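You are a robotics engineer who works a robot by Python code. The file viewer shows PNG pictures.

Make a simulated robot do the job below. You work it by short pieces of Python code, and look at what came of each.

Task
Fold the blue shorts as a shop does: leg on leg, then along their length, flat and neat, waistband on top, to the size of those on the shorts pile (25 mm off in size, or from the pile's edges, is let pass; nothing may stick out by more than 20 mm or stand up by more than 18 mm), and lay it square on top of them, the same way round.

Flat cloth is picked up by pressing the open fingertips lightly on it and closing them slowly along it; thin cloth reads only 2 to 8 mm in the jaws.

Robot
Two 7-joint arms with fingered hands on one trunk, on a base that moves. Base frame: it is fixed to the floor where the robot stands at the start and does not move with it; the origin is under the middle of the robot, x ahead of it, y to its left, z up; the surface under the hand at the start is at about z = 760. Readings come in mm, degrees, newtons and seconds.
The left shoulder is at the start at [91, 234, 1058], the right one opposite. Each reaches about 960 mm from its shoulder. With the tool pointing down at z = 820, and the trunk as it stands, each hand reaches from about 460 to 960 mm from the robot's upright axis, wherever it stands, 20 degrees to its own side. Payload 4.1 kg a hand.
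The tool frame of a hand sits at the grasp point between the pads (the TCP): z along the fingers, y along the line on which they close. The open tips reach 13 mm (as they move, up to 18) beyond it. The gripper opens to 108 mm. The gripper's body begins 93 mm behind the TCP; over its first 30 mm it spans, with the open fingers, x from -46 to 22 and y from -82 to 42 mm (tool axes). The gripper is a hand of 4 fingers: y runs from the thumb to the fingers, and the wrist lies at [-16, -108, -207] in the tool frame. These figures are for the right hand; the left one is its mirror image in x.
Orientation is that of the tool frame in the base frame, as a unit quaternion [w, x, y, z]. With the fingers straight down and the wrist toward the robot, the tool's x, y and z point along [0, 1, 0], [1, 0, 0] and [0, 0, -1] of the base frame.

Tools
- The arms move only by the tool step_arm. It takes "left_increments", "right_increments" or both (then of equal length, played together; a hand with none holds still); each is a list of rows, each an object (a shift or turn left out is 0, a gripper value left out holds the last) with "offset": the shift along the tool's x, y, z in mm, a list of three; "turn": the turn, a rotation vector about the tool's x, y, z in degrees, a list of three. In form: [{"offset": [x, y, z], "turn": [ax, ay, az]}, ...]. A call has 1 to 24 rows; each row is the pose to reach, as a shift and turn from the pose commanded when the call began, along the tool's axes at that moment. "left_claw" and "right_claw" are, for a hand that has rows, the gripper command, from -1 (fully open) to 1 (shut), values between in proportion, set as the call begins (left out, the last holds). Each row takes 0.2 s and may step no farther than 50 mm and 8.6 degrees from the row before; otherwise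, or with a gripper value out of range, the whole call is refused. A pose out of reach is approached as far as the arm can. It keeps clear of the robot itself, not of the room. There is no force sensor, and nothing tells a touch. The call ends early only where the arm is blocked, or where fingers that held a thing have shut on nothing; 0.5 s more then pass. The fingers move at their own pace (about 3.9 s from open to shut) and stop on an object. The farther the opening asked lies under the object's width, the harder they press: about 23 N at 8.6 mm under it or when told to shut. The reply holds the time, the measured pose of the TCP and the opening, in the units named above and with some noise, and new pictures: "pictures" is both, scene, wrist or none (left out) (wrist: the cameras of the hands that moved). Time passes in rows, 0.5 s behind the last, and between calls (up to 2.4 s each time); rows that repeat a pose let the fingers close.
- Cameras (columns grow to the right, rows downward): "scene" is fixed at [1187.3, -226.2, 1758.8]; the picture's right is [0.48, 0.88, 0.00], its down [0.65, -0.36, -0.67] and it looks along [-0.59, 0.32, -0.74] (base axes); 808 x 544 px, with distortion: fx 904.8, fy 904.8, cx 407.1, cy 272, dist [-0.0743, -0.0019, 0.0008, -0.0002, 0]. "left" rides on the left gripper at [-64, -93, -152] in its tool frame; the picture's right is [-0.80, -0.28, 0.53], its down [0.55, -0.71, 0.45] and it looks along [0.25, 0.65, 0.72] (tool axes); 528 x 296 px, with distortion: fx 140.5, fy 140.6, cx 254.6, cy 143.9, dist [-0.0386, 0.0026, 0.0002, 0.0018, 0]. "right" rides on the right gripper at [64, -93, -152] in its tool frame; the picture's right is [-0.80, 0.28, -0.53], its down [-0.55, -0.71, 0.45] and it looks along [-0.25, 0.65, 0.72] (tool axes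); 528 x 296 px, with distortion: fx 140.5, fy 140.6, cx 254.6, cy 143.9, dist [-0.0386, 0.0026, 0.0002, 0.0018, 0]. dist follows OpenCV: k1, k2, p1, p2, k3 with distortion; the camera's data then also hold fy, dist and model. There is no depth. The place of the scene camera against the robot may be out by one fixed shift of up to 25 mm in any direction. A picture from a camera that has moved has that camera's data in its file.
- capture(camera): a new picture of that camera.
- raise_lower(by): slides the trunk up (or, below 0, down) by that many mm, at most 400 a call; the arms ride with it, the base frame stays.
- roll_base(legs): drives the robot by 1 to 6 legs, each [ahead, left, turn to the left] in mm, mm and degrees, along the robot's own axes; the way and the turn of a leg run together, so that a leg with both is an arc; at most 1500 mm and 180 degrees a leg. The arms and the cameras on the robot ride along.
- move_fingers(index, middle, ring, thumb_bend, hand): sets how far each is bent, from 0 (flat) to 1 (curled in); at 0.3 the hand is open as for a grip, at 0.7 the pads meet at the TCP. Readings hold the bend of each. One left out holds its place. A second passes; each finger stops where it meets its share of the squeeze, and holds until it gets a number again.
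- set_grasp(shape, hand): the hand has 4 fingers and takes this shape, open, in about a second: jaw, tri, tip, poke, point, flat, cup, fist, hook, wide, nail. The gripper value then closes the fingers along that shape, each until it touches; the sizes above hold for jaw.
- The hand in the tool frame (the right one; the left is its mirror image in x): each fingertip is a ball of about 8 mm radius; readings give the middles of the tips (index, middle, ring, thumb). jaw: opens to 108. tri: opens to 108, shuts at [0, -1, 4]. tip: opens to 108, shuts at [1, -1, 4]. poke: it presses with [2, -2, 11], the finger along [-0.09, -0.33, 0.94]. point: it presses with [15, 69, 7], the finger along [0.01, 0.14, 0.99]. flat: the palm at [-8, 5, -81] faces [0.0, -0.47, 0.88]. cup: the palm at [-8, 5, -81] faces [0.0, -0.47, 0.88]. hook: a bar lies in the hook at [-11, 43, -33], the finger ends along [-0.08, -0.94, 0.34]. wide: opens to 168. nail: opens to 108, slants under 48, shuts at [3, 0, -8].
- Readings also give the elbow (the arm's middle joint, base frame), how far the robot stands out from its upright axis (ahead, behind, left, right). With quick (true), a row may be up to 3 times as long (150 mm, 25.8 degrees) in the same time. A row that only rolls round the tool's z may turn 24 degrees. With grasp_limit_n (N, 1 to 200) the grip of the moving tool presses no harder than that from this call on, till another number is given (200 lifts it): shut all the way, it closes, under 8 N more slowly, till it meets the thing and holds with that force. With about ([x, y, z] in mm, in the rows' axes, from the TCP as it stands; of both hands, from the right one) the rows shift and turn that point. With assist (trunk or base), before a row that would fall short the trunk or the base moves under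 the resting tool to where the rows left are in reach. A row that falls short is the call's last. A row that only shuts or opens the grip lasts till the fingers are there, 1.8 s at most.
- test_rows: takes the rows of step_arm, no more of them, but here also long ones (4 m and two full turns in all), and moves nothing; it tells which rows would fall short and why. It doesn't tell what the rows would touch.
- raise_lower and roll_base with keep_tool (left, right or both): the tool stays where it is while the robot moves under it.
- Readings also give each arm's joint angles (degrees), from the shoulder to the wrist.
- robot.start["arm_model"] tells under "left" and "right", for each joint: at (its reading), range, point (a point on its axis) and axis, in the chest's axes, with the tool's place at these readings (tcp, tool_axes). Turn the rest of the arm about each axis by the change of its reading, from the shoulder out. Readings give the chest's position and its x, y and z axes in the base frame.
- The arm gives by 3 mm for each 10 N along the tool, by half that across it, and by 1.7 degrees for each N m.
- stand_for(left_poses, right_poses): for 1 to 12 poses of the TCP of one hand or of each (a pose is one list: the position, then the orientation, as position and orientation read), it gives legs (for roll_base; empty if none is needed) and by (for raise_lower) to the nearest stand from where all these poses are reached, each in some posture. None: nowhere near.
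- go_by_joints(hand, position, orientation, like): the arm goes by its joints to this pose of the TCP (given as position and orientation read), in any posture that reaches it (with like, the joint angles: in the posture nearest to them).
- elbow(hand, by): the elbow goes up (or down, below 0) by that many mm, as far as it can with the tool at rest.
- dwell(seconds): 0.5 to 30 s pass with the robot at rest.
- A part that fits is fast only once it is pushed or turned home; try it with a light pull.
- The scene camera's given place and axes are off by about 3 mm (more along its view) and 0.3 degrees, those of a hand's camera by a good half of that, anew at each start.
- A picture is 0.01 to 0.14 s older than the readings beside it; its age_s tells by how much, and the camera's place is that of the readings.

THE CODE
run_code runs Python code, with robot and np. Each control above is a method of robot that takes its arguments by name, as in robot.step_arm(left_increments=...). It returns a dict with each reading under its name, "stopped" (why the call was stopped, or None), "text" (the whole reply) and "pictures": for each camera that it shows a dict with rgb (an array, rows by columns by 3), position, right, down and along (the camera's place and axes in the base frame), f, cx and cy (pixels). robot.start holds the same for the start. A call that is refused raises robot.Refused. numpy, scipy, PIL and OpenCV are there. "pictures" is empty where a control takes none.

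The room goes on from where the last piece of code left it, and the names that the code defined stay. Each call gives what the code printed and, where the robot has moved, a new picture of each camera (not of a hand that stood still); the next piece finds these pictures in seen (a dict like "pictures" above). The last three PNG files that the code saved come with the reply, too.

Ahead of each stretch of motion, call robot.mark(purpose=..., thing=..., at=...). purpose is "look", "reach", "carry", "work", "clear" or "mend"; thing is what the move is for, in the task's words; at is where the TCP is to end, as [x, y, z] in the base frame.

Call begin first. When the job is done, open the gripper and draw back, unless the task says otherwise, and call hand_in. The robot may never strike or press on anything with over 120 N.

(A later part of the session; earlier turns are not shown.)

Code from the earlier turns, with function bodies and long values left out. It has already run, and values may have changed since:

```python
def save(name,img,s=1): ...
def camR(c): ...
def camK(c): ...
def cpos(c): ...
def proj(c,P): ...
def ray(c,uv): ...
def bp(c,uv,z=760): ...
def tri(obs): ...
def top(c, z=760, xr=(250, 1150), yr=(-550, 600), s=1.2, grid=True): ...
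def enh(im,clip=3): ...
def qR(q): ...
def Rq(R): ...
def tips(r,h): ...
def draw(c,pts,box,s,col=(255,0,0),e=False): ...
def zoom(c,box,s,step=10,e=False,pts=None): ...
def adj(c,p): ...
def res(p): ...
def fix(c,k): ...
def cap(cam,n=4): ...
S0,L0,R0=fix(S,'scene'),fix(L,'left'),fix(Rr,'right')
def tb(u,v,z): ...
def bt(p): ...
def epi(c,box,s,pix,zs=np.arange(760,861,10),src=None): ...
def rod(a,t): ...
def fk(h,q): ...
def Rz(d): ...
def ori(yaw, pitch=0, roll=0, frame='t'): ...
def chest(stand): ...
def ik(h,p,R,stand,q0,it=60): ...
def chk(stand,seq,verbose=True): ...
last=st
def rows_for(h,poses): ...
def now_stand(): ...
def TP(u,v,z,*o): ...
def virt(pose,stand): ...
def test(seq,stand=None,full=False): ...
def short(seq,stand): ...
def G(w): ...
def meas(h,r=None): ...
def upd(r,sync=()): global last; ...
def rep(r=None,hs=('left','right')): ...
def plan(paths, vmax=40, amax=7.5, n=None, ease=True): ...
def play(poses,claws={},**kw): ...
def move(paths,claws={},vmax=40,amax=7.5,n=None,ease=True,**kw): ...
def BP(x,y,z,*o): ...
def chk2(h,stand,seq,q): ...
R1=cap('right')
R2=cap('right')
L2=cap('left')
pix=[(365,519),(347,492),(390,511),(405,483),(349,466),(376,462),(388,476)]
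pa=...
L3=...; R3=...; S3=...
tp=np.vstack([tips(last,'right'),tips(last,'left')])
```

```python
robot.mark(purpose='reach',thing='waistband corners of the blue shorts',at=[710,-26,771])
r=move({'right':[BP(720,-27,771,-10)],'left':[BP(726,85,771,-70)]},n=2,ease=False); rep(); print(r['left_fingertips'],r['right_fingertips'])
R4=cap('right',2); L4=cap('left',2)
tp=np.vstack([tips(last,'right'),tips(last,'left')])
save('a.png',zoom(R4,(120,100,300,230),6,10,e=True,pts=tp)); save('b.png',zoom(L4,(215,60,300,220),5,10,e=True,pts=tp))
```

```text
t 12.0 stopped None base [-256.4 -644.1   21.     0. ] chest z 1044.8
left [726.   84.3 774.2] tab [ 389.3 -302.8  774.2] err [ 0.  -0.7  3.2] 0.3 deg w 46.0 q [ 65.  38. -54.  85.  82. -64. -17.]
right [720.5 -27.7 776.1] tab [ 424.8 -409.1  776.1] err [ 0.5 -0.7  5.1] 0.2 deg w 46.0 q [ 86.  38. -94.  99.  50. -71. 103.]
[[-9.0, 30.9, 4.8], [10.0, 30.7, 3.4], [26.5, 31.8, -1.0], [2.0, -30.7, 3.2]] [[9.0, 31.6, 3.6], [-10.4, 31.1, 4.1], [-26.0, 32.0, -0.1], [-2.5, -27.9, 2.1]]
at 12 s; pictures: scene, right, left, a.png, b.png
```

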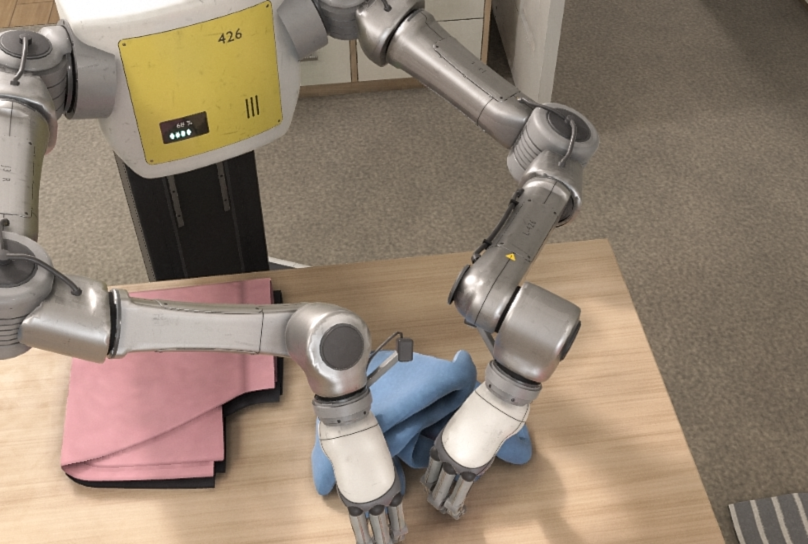

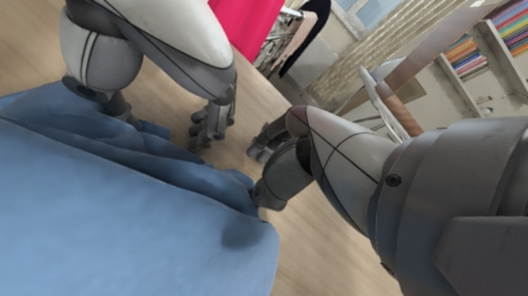

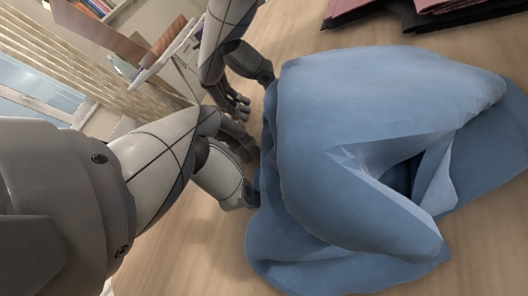

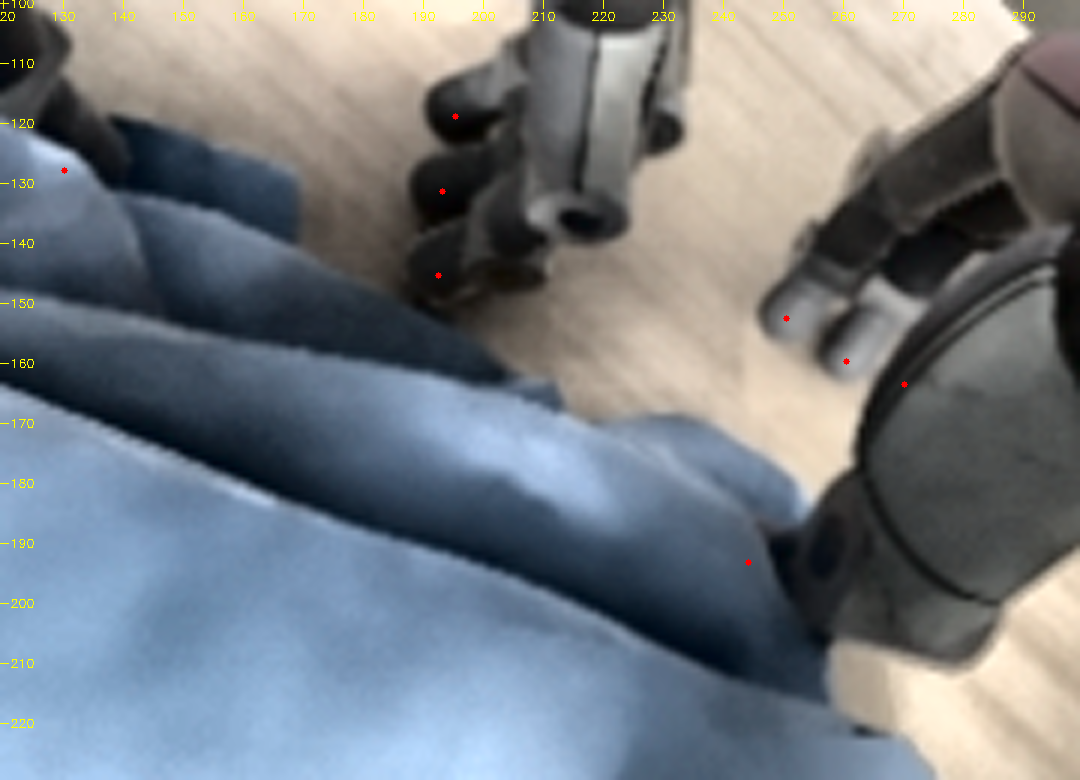

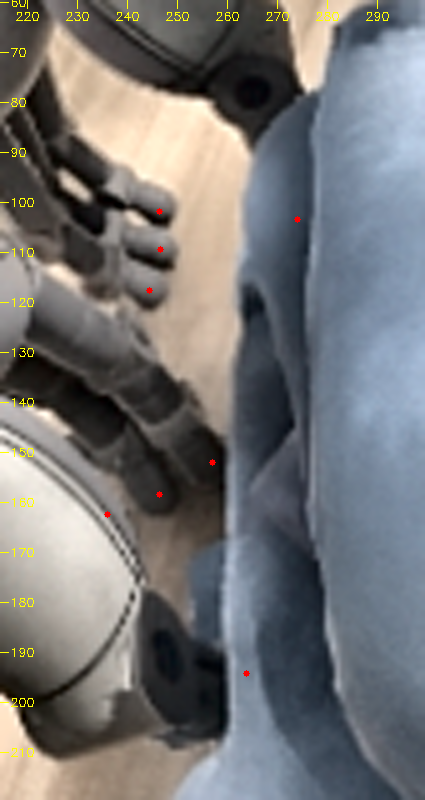

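```python
robot.mark(purpose='reach',thing='waistband corners of the blue shorts',at=[712,-26,773])
P=plan({'right':[BP(712,-26,772.5,-10)],'left':[BP(724,93,772.5,-70)]},n=9,ease=False)
for h in P: P[h]+= [P[h][-1]]*2
r=play(P,{'left':1,'right':1}); rep(); print(r['left_fingertips'],r['right_fingertips'])
R4=cap('right',2); L4=cap('left',2)
tp=np.vstack([tips(last,'right'),tips(last,'left')])
save('a.png',zoom(R4,(120,100,300,230),6,10,e=True,pts=tp)); save('b.png',zoom(L4,(215,60,300,220),5,10,e=True,pts=tp))
```

```text
t 16.9 stopped None base [-256.5 -644.2   21.     0. ] chest z 1044.5
left [723.5  92.1 774.3] tab [ 384.1 -296.4  774.3] err [-0.5 -0.9  1.8] 0.2 deg w 0.0 q [ 64.  39. -53.  86.  83. -64. -18.]
right [712.4 -26.4 775. ] tab [ 416.8 -410.9  775. ] err [ 0.4 -0.4  2.5] 0.3 deg w 0.0 q [ 86.  38. -94. 101.  49. -72. 104.]
[[-11.9, 3.2, 5.7], [10.9, -5.0, 2.0], [27.1, -0.5, 0.3], [-0.6, -6.3, 3.1]] [[9.5, -0.9, 3.9], [-11.1, -5.4, 2.0], [-26.9, 0.1, 0.2], [2.3, -6.0, 1.4]]
at 19 s; pictures: scene, right, left, a.png, b.png
```

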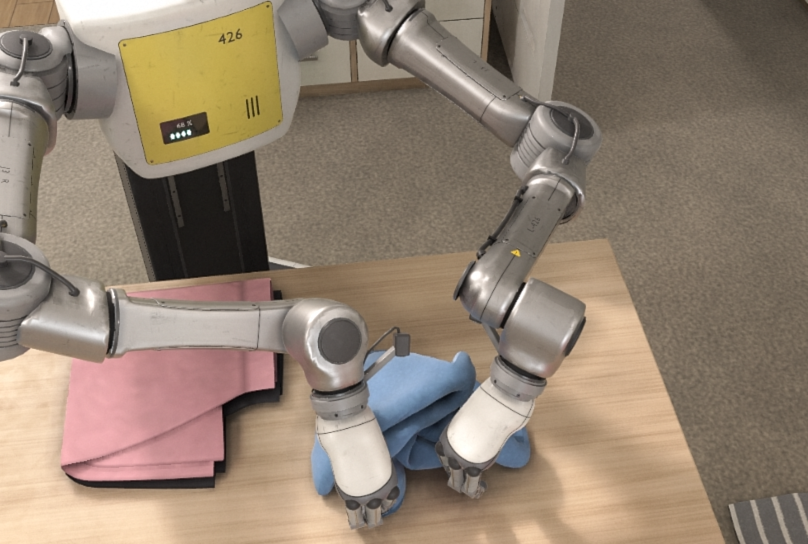

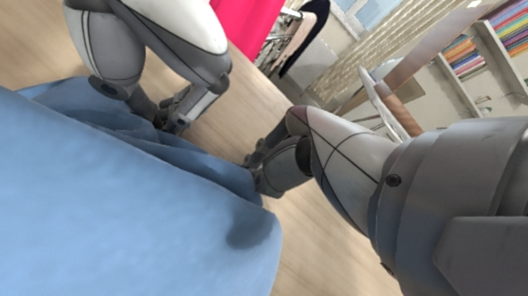

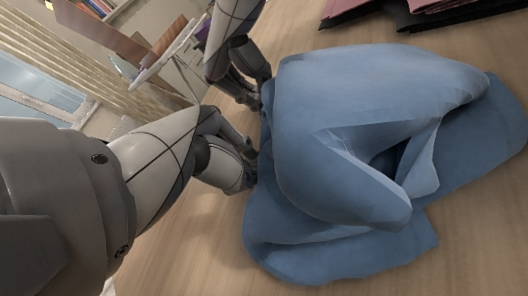

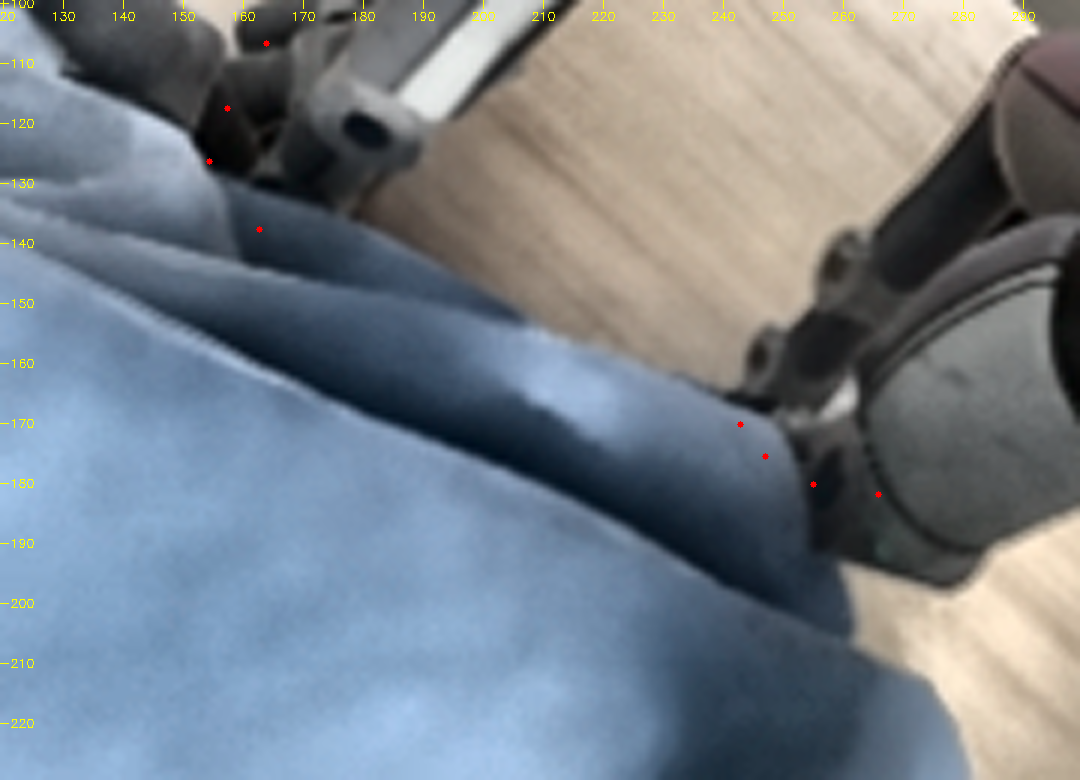

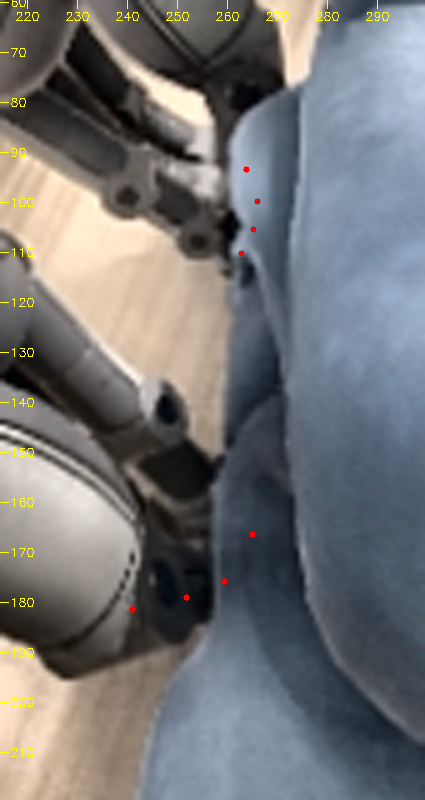

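```python
robot.mark(purpose='work',thing='blue shorts: lift by the waistband to spread them',at=[730,-40,835])
r=move({'right':[BP(716,-28,795,-10),BP(730,-40,835,-10)],'left':[BP(732,94,795,-70),BP(750,105,835,-60)]},vmax=14); rep(); print(r['left_fingertips'],r['right_fingertips'])
R4=cap('right',2); L4=cap('left',2); S4=cap('scene',3)
save('a.png',zoom(R4,(100,80,320,260),6,10,e=True)); save('b.png',zoom(L4,(200,50,360,240),5,10,e=True)); save('c.png',zoom(S4,(300,380,560,544),5,20))
```

```text
t 21.8 stopped None base [-256.4 -644.1   21.     0. ] chest z 1044.6
left [750.  104.6 836.3] tab [ 404.3 -275.1  836.3] err [ 0.  -0.4  1.3] 0.5 deg w 0.0 q [ 69.  40. -52.  86.  80. -66.  -6.]
right [730.1 -40.6 835.7] tab [ 438.5 -417.7  835.7] err [ 0.1 -0.6  0.7] 0.2 deg w 0.0 q [ 91.  41. -92. 100.  55. -72.  98.]
[[-11.9, 3.2, 5.7], [10.9, -5.0, 2.0], [27.1, -0.5, 0.3], [-0.6, -6.3, 3.1]] [[9.6, 5.2, 4.9], [-9.8, -2.7, 1.0], [-26.5, 3.8, 0.0], [2.6, -4.7, 0.3]]
at 26 s; pictures: scene, right, left, a.png, b.png, c.png
```

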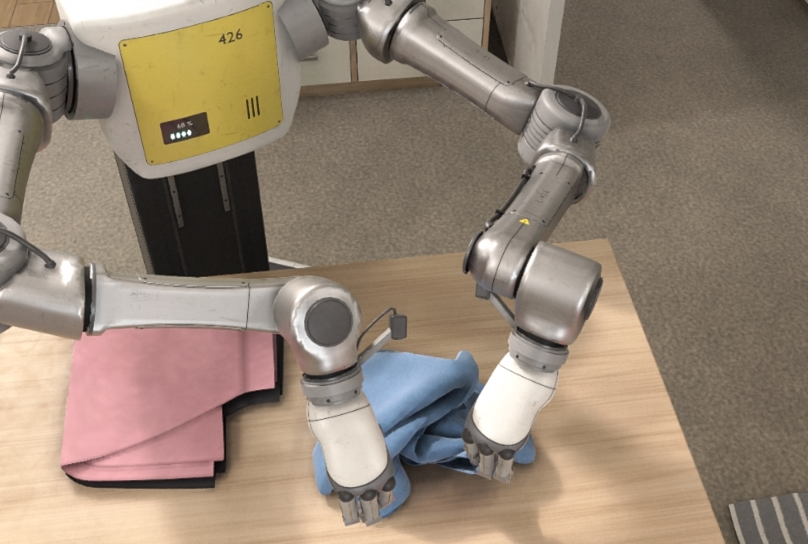

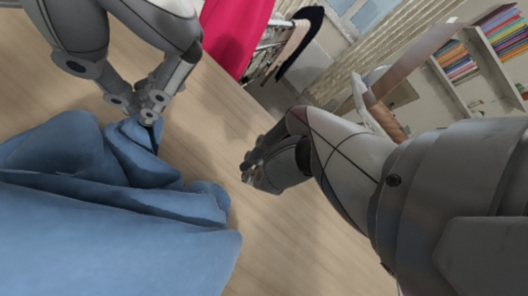

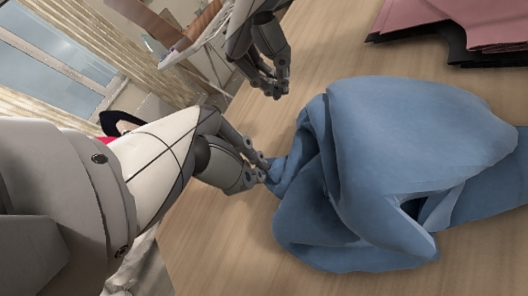

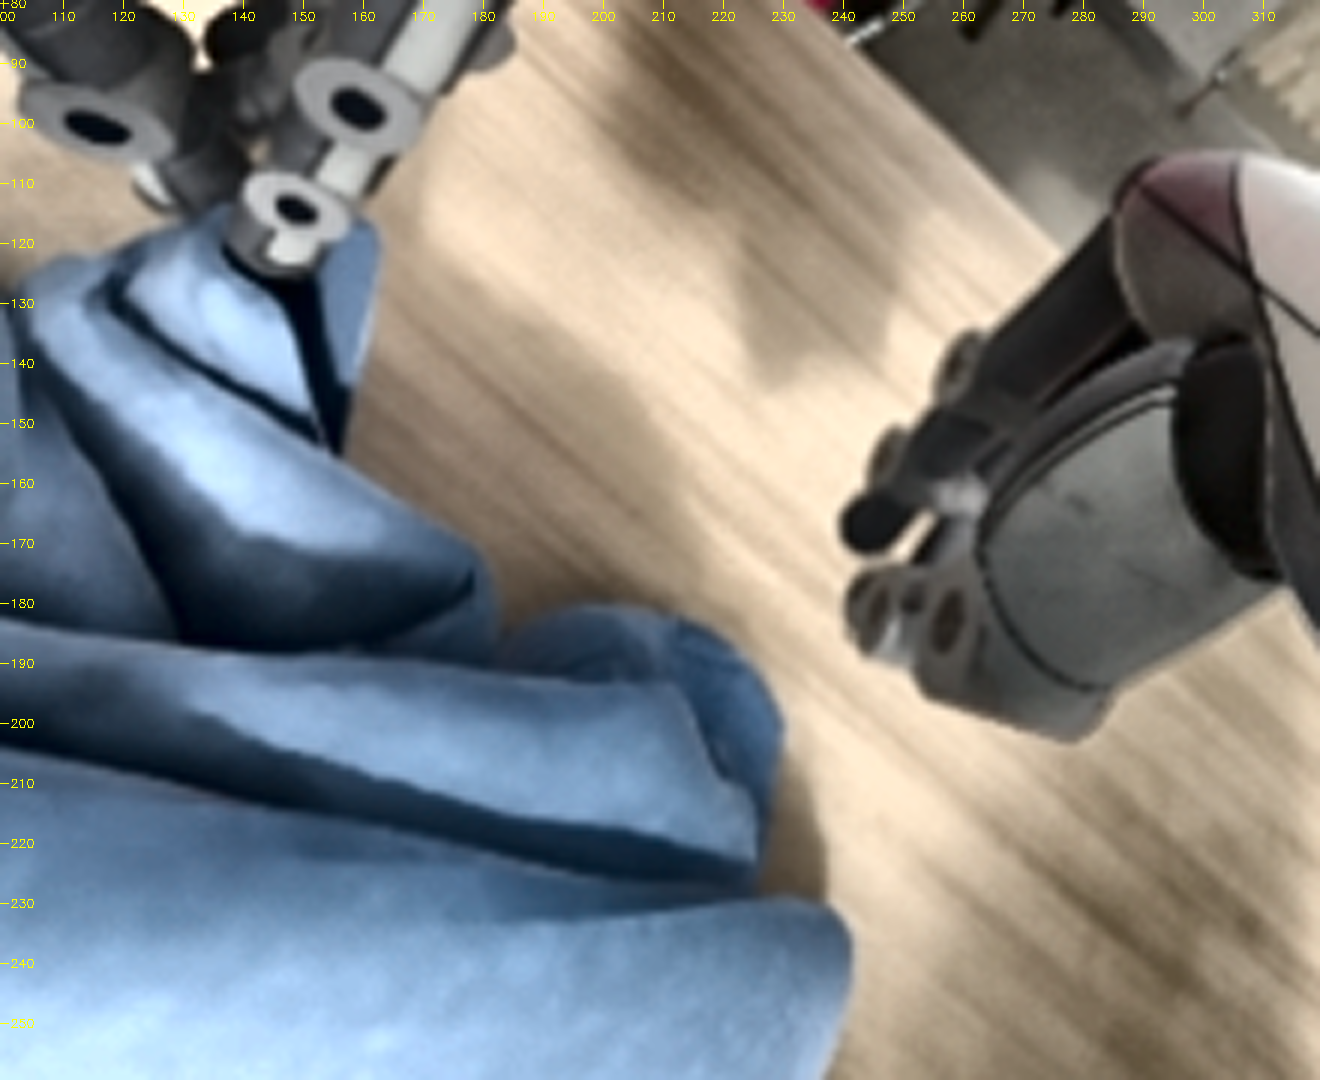

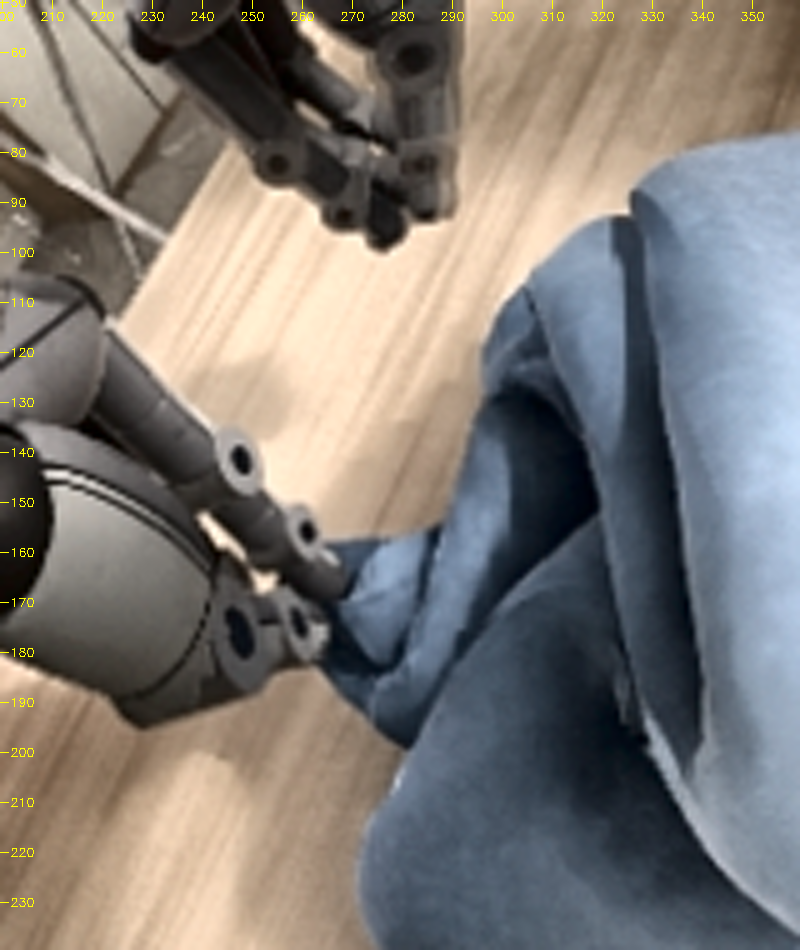

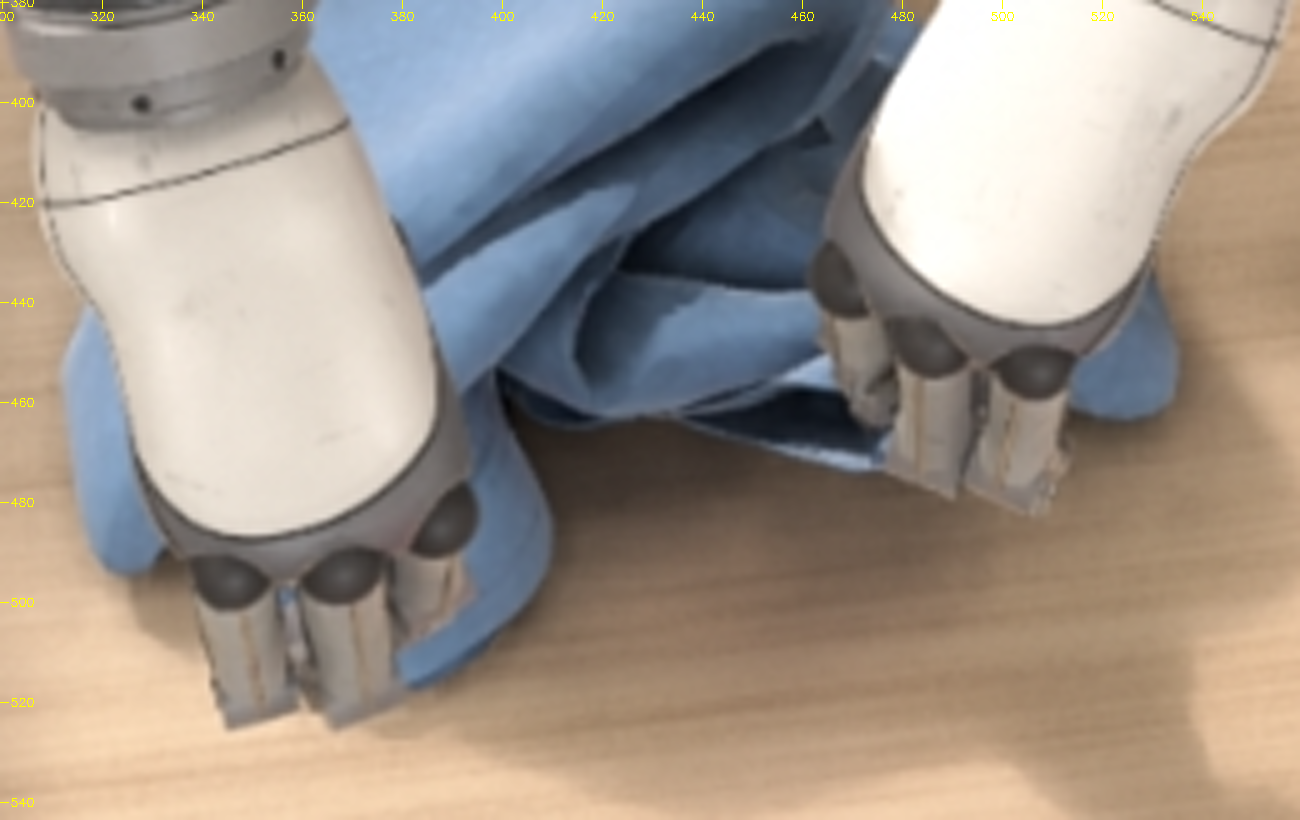

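```python
pix=[(410,490),(404,503),(393,511),(381,517),(400,462)]
save('a.png',epi(R4,(165,160,250,245),12,pix,np.arange(760,821,10),src=S4)); save('b.png',epi(L4,(275,70,345,150),12,pix,np.arange(760,821,10),src=S4))
for px in [(230,200),(225,190),(215,183),(203,180),(190,184),(226,215),(225,222),(213,194),(219,208)]:
    print(px,[bp(R4,px,z).round(0) for z in (765,775,790,805,820)])
for px in pix: print('S',px,[bp(S4,px,z).round(0) for z in (765,775,790)])
```

```text
(230, 200) [array([707., -49., 765.]), array([704., -45., 775.]), array([700., -39., 790.]), array([696., -33., 805.]), array([692., -27., 820.])]
(225, 190) [array([719., -36., 765.]), array([716., -33., 775.]), array([711., -28., 790.]), array([707., -23., 805.]), array([702., -18., 820.])]
(215, 183) [array([725., -17., 765.]), array([721., -14., 775.]), array([716., -10., 790.]), array([711.,  -7., 805.]), array([706.,  -3., 820.])]
(203, 180) [array([723.,   3., 765.]), array([720.,   5., 775.]), array([715.,   7., 790.]), array([710.,  10., 805.]), array([705.,  12., 820.])]
(190, 184) [array([711.,  19., 765.]), array([708.,  20., 775.]), array([704.,  21., 790.]), array([700.,  23., 805.]), array([696.,  24., 820.])]
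(226, 215) [array([684., -48., 765.]), array([682., -44., 775.]), array([680., -38., 790.]), array([677., -32., 805.]), array([675., -27., 820.])]
(225, 222) [array([674., -49., 765.]), array([673., -45., 775.]), array([671., -39., 790.]), array([670., -33., 805.]), array([668., -27., 820.])]
(213, 194) [array([708., -19., 765.]), array([705., -16., 775.]), array([701., -12., 790.]), array([697.,  -8., 805.]), array([693.,  -5., 820.])]
(219, 208) [array([691., -34., 765.]), array([689., -31., 775.]), array([686., -26., 790.]), array([683., -21., 805.]), array([680., -16., 820.])]
S (410, 490) [array([706.,  25., 765.]), array([711.,  23., 775.]), array([718.,  19., 790.])]
S (404, 503) [array([718.,  10., 765.]), array([723.,   8., 775.]), array([730.,   4., 790.])]
S (393, 511) [array([721.,  -6., 765.]), array([726.,  -9., 775.]), array([732., -12., 790.])]
S (381, 517) [array([721., -23., 765.]), array([726., -25., 775.]), array([732., -28., 790.])]
S (400, 462) [array([666.,  33., 765.]), array([671.,  30., 775.]), array([679.,  26., 790.])]
at 26 s; pictures: a.png, b.png
```

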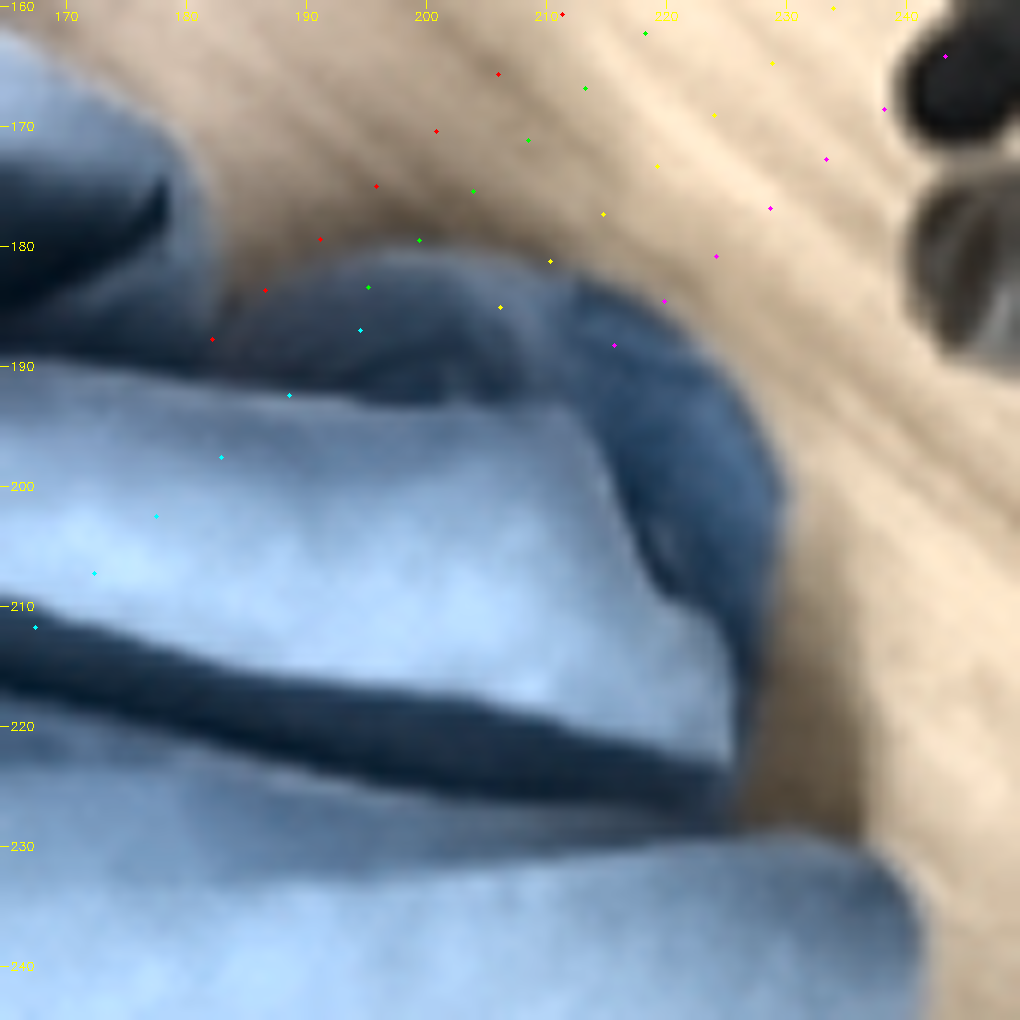

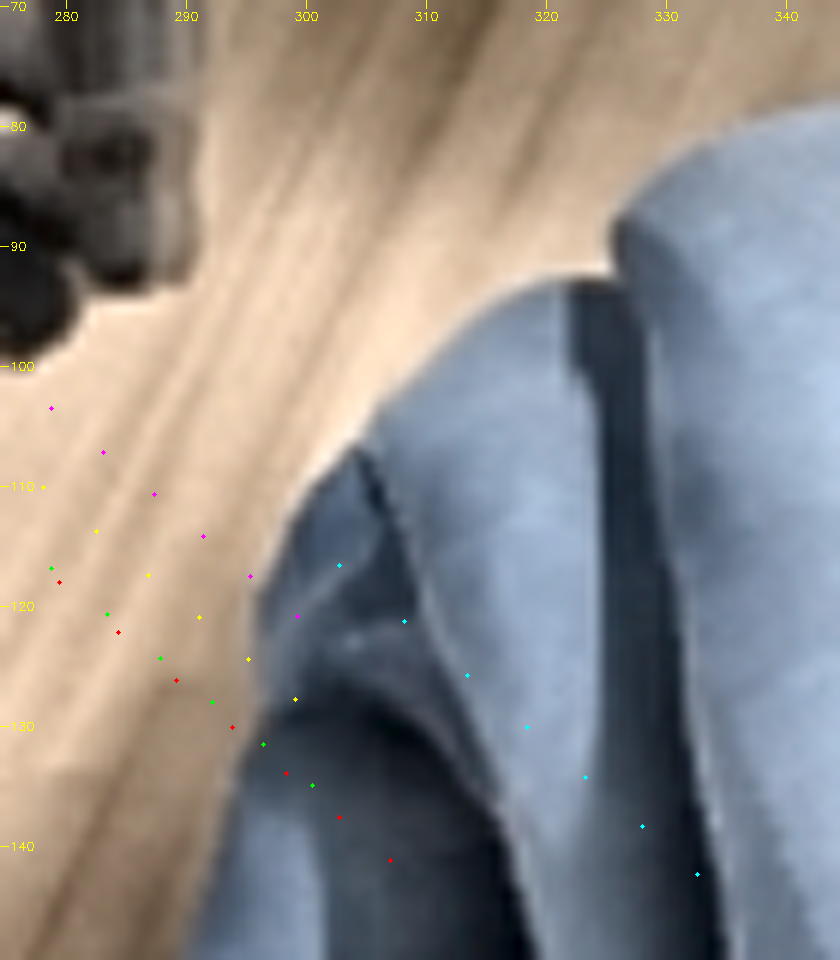

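```python
robot.mark(purpose='mend',thing='right waistband corner of the blue shorts',at=[714,-31,772])
P=plan({'right':[BP(738,-33,825,0,-4)]},n=8,ease=False)
r=play(P,{'right':G(58)})
r=move({'right':[BP(734,-32,792,0,-4),BP(716,-31,781,0,-4),BP(714,-31,772,0,-4)]},vmax=10); rep(); print(r['right_fingertips'],tips(r,'right'))
R4=cap('right',2); L4=cap('left',2)
tp=np.vstack([tips(last,'right')])
save('a.png',zoom(R4,(150,120,300,240),7,10,e=True,pts=tp)); save('b.png',zoom(L4,(240,60,360,170),8,10,e=True,pts=tp))
```

```text
t 31.1 stopped None base [-256.4 -644.1   21.     0. ] chest z 1044.1
left [749.4 104.3 835.9] tab [ 403.8 -275.6  835.9] err [-0.6 -0.7  0.9] 0.5 deg w 0.0 q [ 69.  40. -52.  86.  80. -66.  -6.]
right [714.5 -31.  775.3] tab [ 420.4 -414.4  775.3] err [0.5 0.  3.3] 0.4 deg w 57.5 q [ 86.  40. -93. 100.  53. -64.  91.]
[[9.4, 36.3, 4.2], [-10.6, 36.6, 4.7], [-27.1, 37.2, -0.6], [-4.3, -36.5, 2.5]] [[750.46 -21.59 768.81]
 [750.73 -41.59 768.27]
 [751.66 -58.1  773.5 ]
 [677.91 -35.3  775.12]]
at 31 s; pictures: scene, right, a.png, b.png
```

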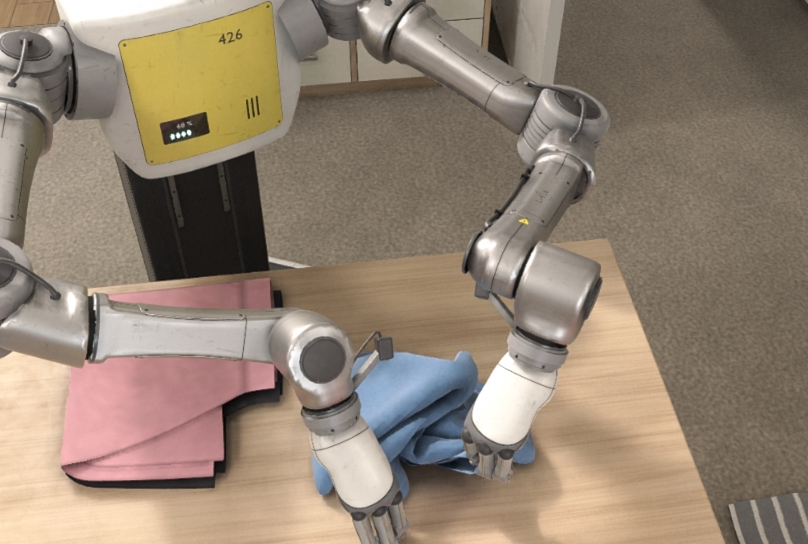

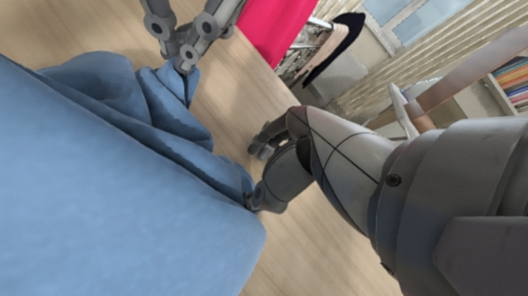

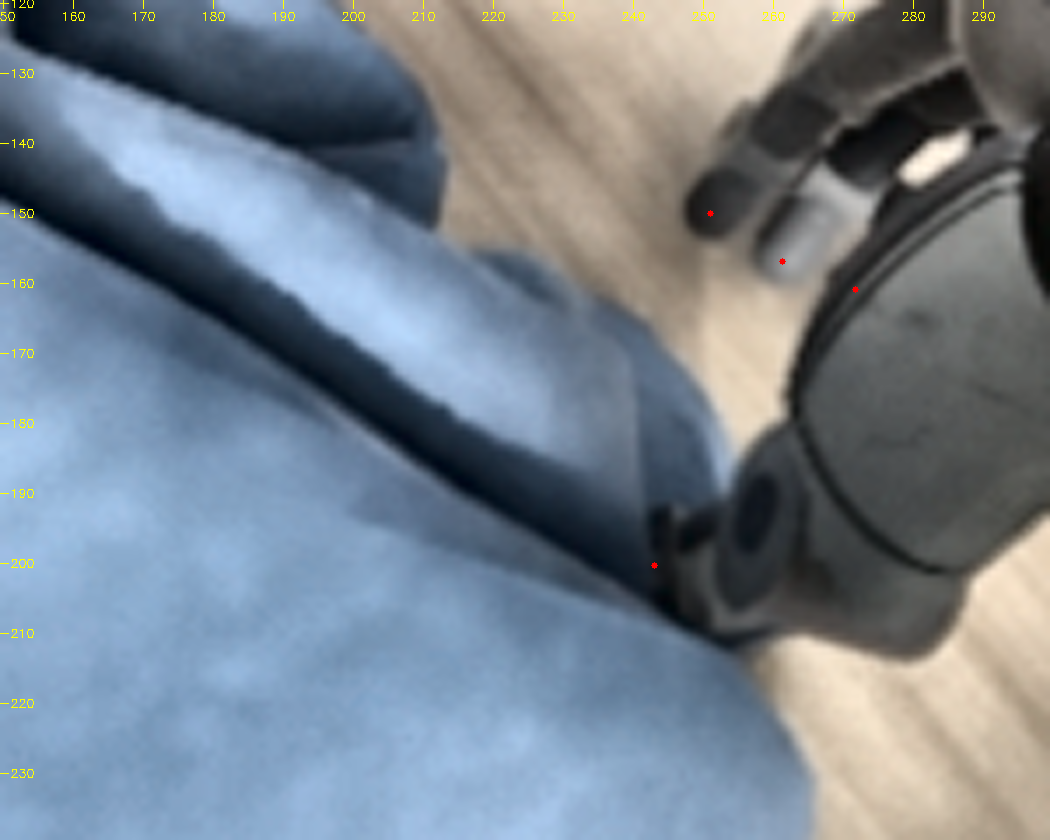

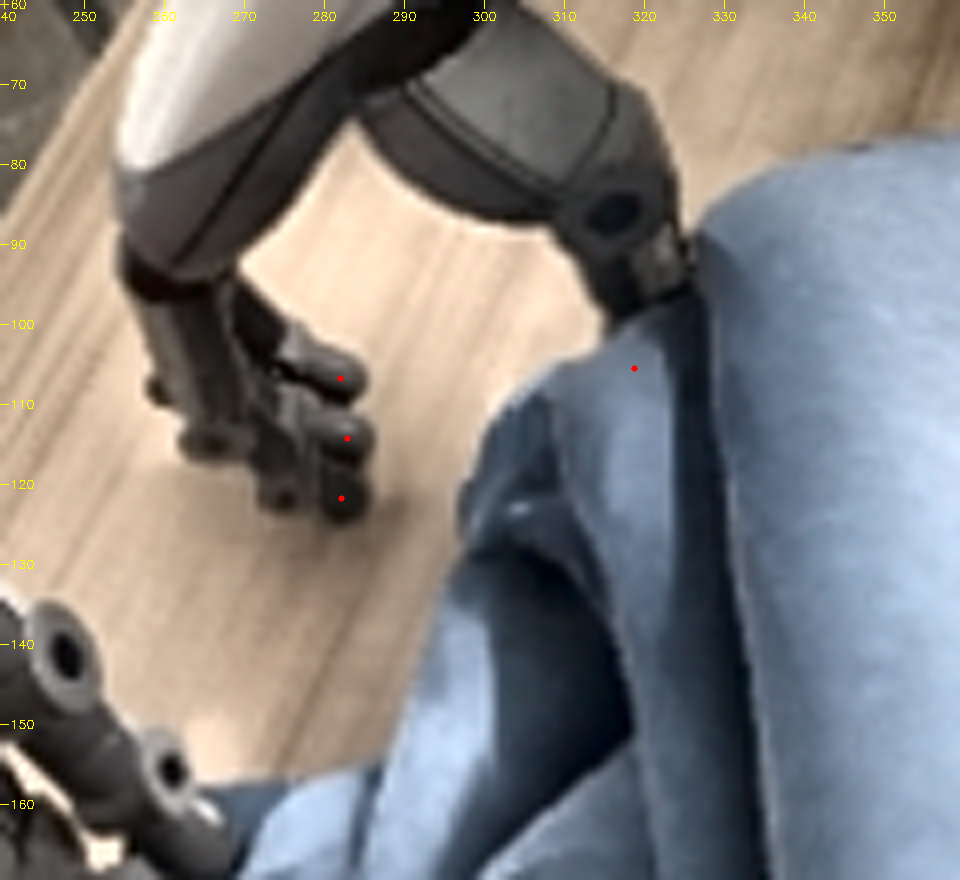

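```python
P=plan({'right':[BP(700,-31,772,0,-4)]},n=8,ease=False)
r=play(P,{'right':G(17)}); rep(hs=['right']); print(r['right_fingertips'],tips(r,'right'))
R4=cap('right',2); L4=cap('left',2)
tp=np.vstack([tips(last,'right')])
save('a.png',zoom(R4,(150,120,300,240),7,10,e=True,pts=tp)); save('b.png',zoom(L4,(240,60,360,170),8,10,e=True,pts=tp))
```

```text
t 33.2 stopped None base [-256.4 -644.1   21.     0. ] chest z 1044.0
right [701.2 -31.9 774.3] tab [ 408.4 -420.   774.3] err [ 1.2 -0.9  2.3] 0.2 deg w 14.0 q [ 85.  41. -93. 103.  52. -65.  93.]
[[9.0, 10.2, 3.7], [-10.1, 11.8, 2.8], [-27.0, 8.1, 0.9], [1.5, -11.2, 0.2]] [[711.14 -22.9  769.94]
 [712.77 -42.01 770.68]
 [709.18 -58.91 772.78]
 [690.01 -30.38 774.86]]
at 33 s; pictures: scene, right, a.png, b.png
```

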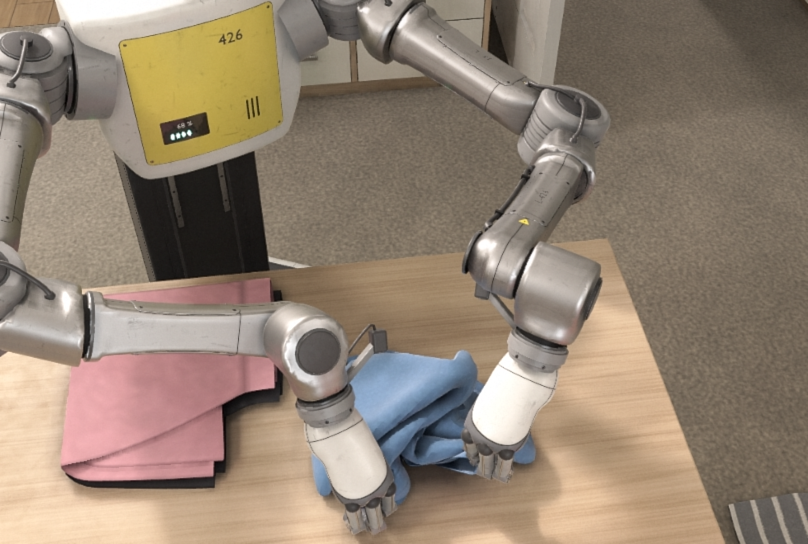

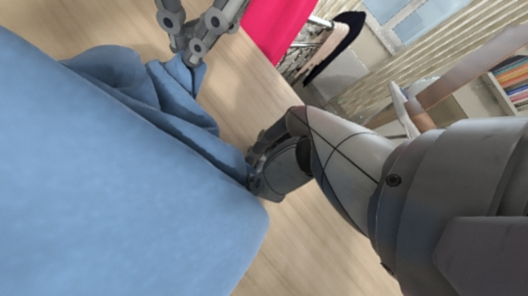

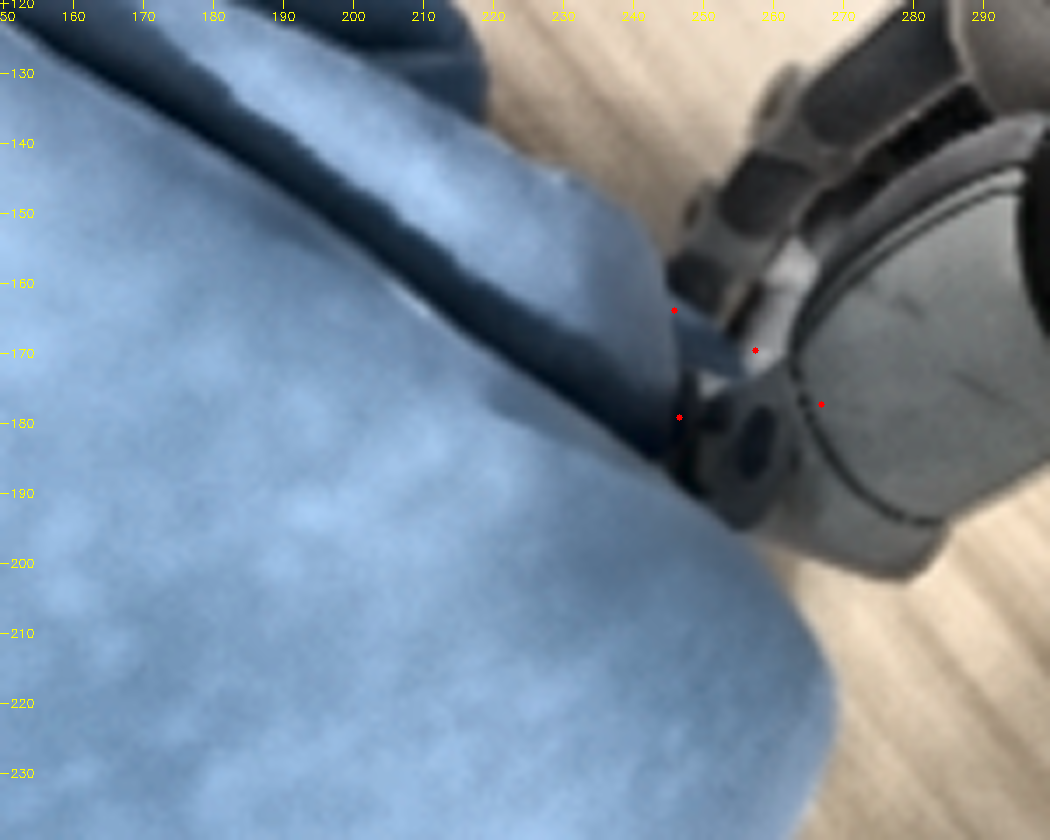

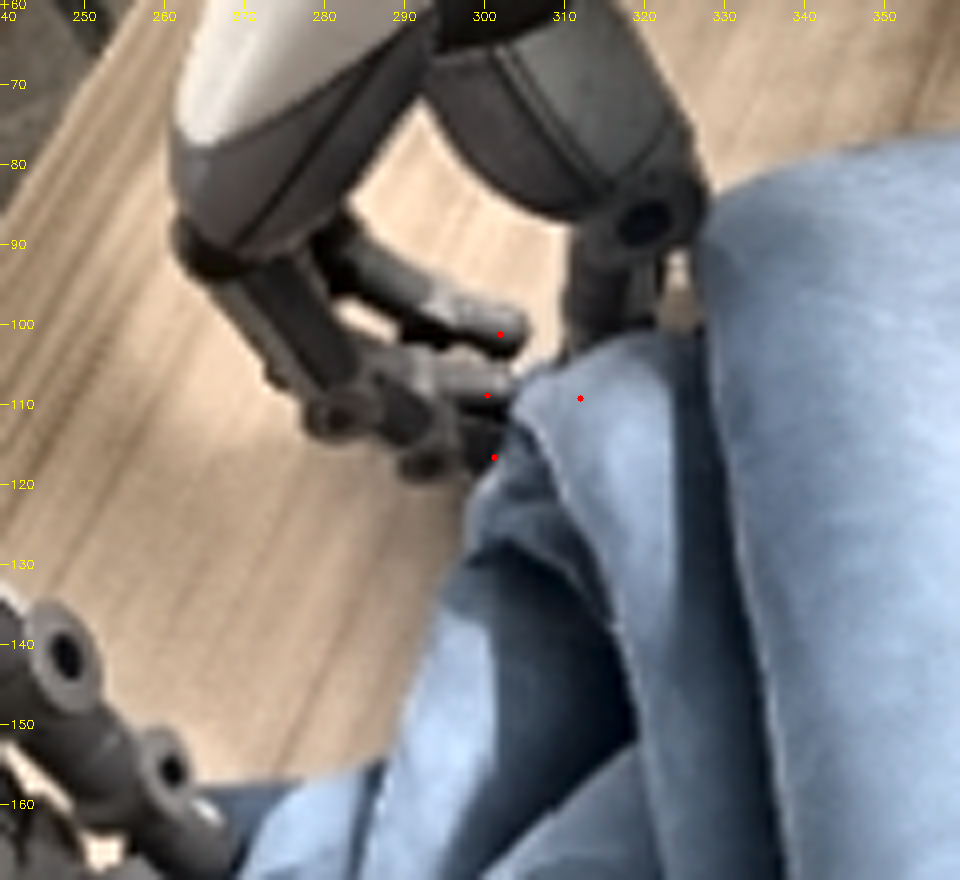

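```python
P={'right':[BP(698,-31,773,0,-4)]*5}
r=play(P,{'right':1}); rep(hs=['right']); print(r['right_fingertips'])
robot.mark(purpose='work',thing='blue shorts: lift by the waistband to spread them',at=[730,-45,840])
r=move({'right':[BP(703,-32,795,0,-2),BP(728,-42,840,0,0)]},vmax=14); rep(hs=['right']); print(r['right_fingertips'])
R4=cap('right',2); L4=cap('left',2)
save('a.png',zoom(R4,(100,80,320,260),6,10,e=True)); save('b.png',zoom(L4,(200,50,360,240),5,10,e=True))
```

```text
t 34.8 stopped None base [-256.4 -644.1   21.     0. ] chest z 1045.6
right [698.2 -31.7 775.1] tab [ 405.5 -421.   775.1] err [ 0.2 -0.7  2.1] 0.2 deg w 3.0 q [ 86.  42. -94. 103.  52. -65.  93.]
[[4.4, 10.0, 5.0], [-10.2, 5.6, 3.1], [-26.9, 2.0, 0.6], [1.1, -6.9, 1.2]]
t 36.9 stopped None base [-256.4 -644.1   21.     0. ] chest z 1044.0
right [727.9 -41.8 839.7] tab [ 436.9 -419.6  839.7] err [-0.1  0.2 -0.3] 0.4 deg w 0.0 q [ 90.  44. -92. 102.  55. -65.  89.]
[[12.3, 4.6, 6.4], [-9.0, 6.2, 5.1], [-26.9, 0.7, 0.5], [2.2, -6.3, 2.1]]
at 37 s; pictures: scene, right, a.png, b.png
```

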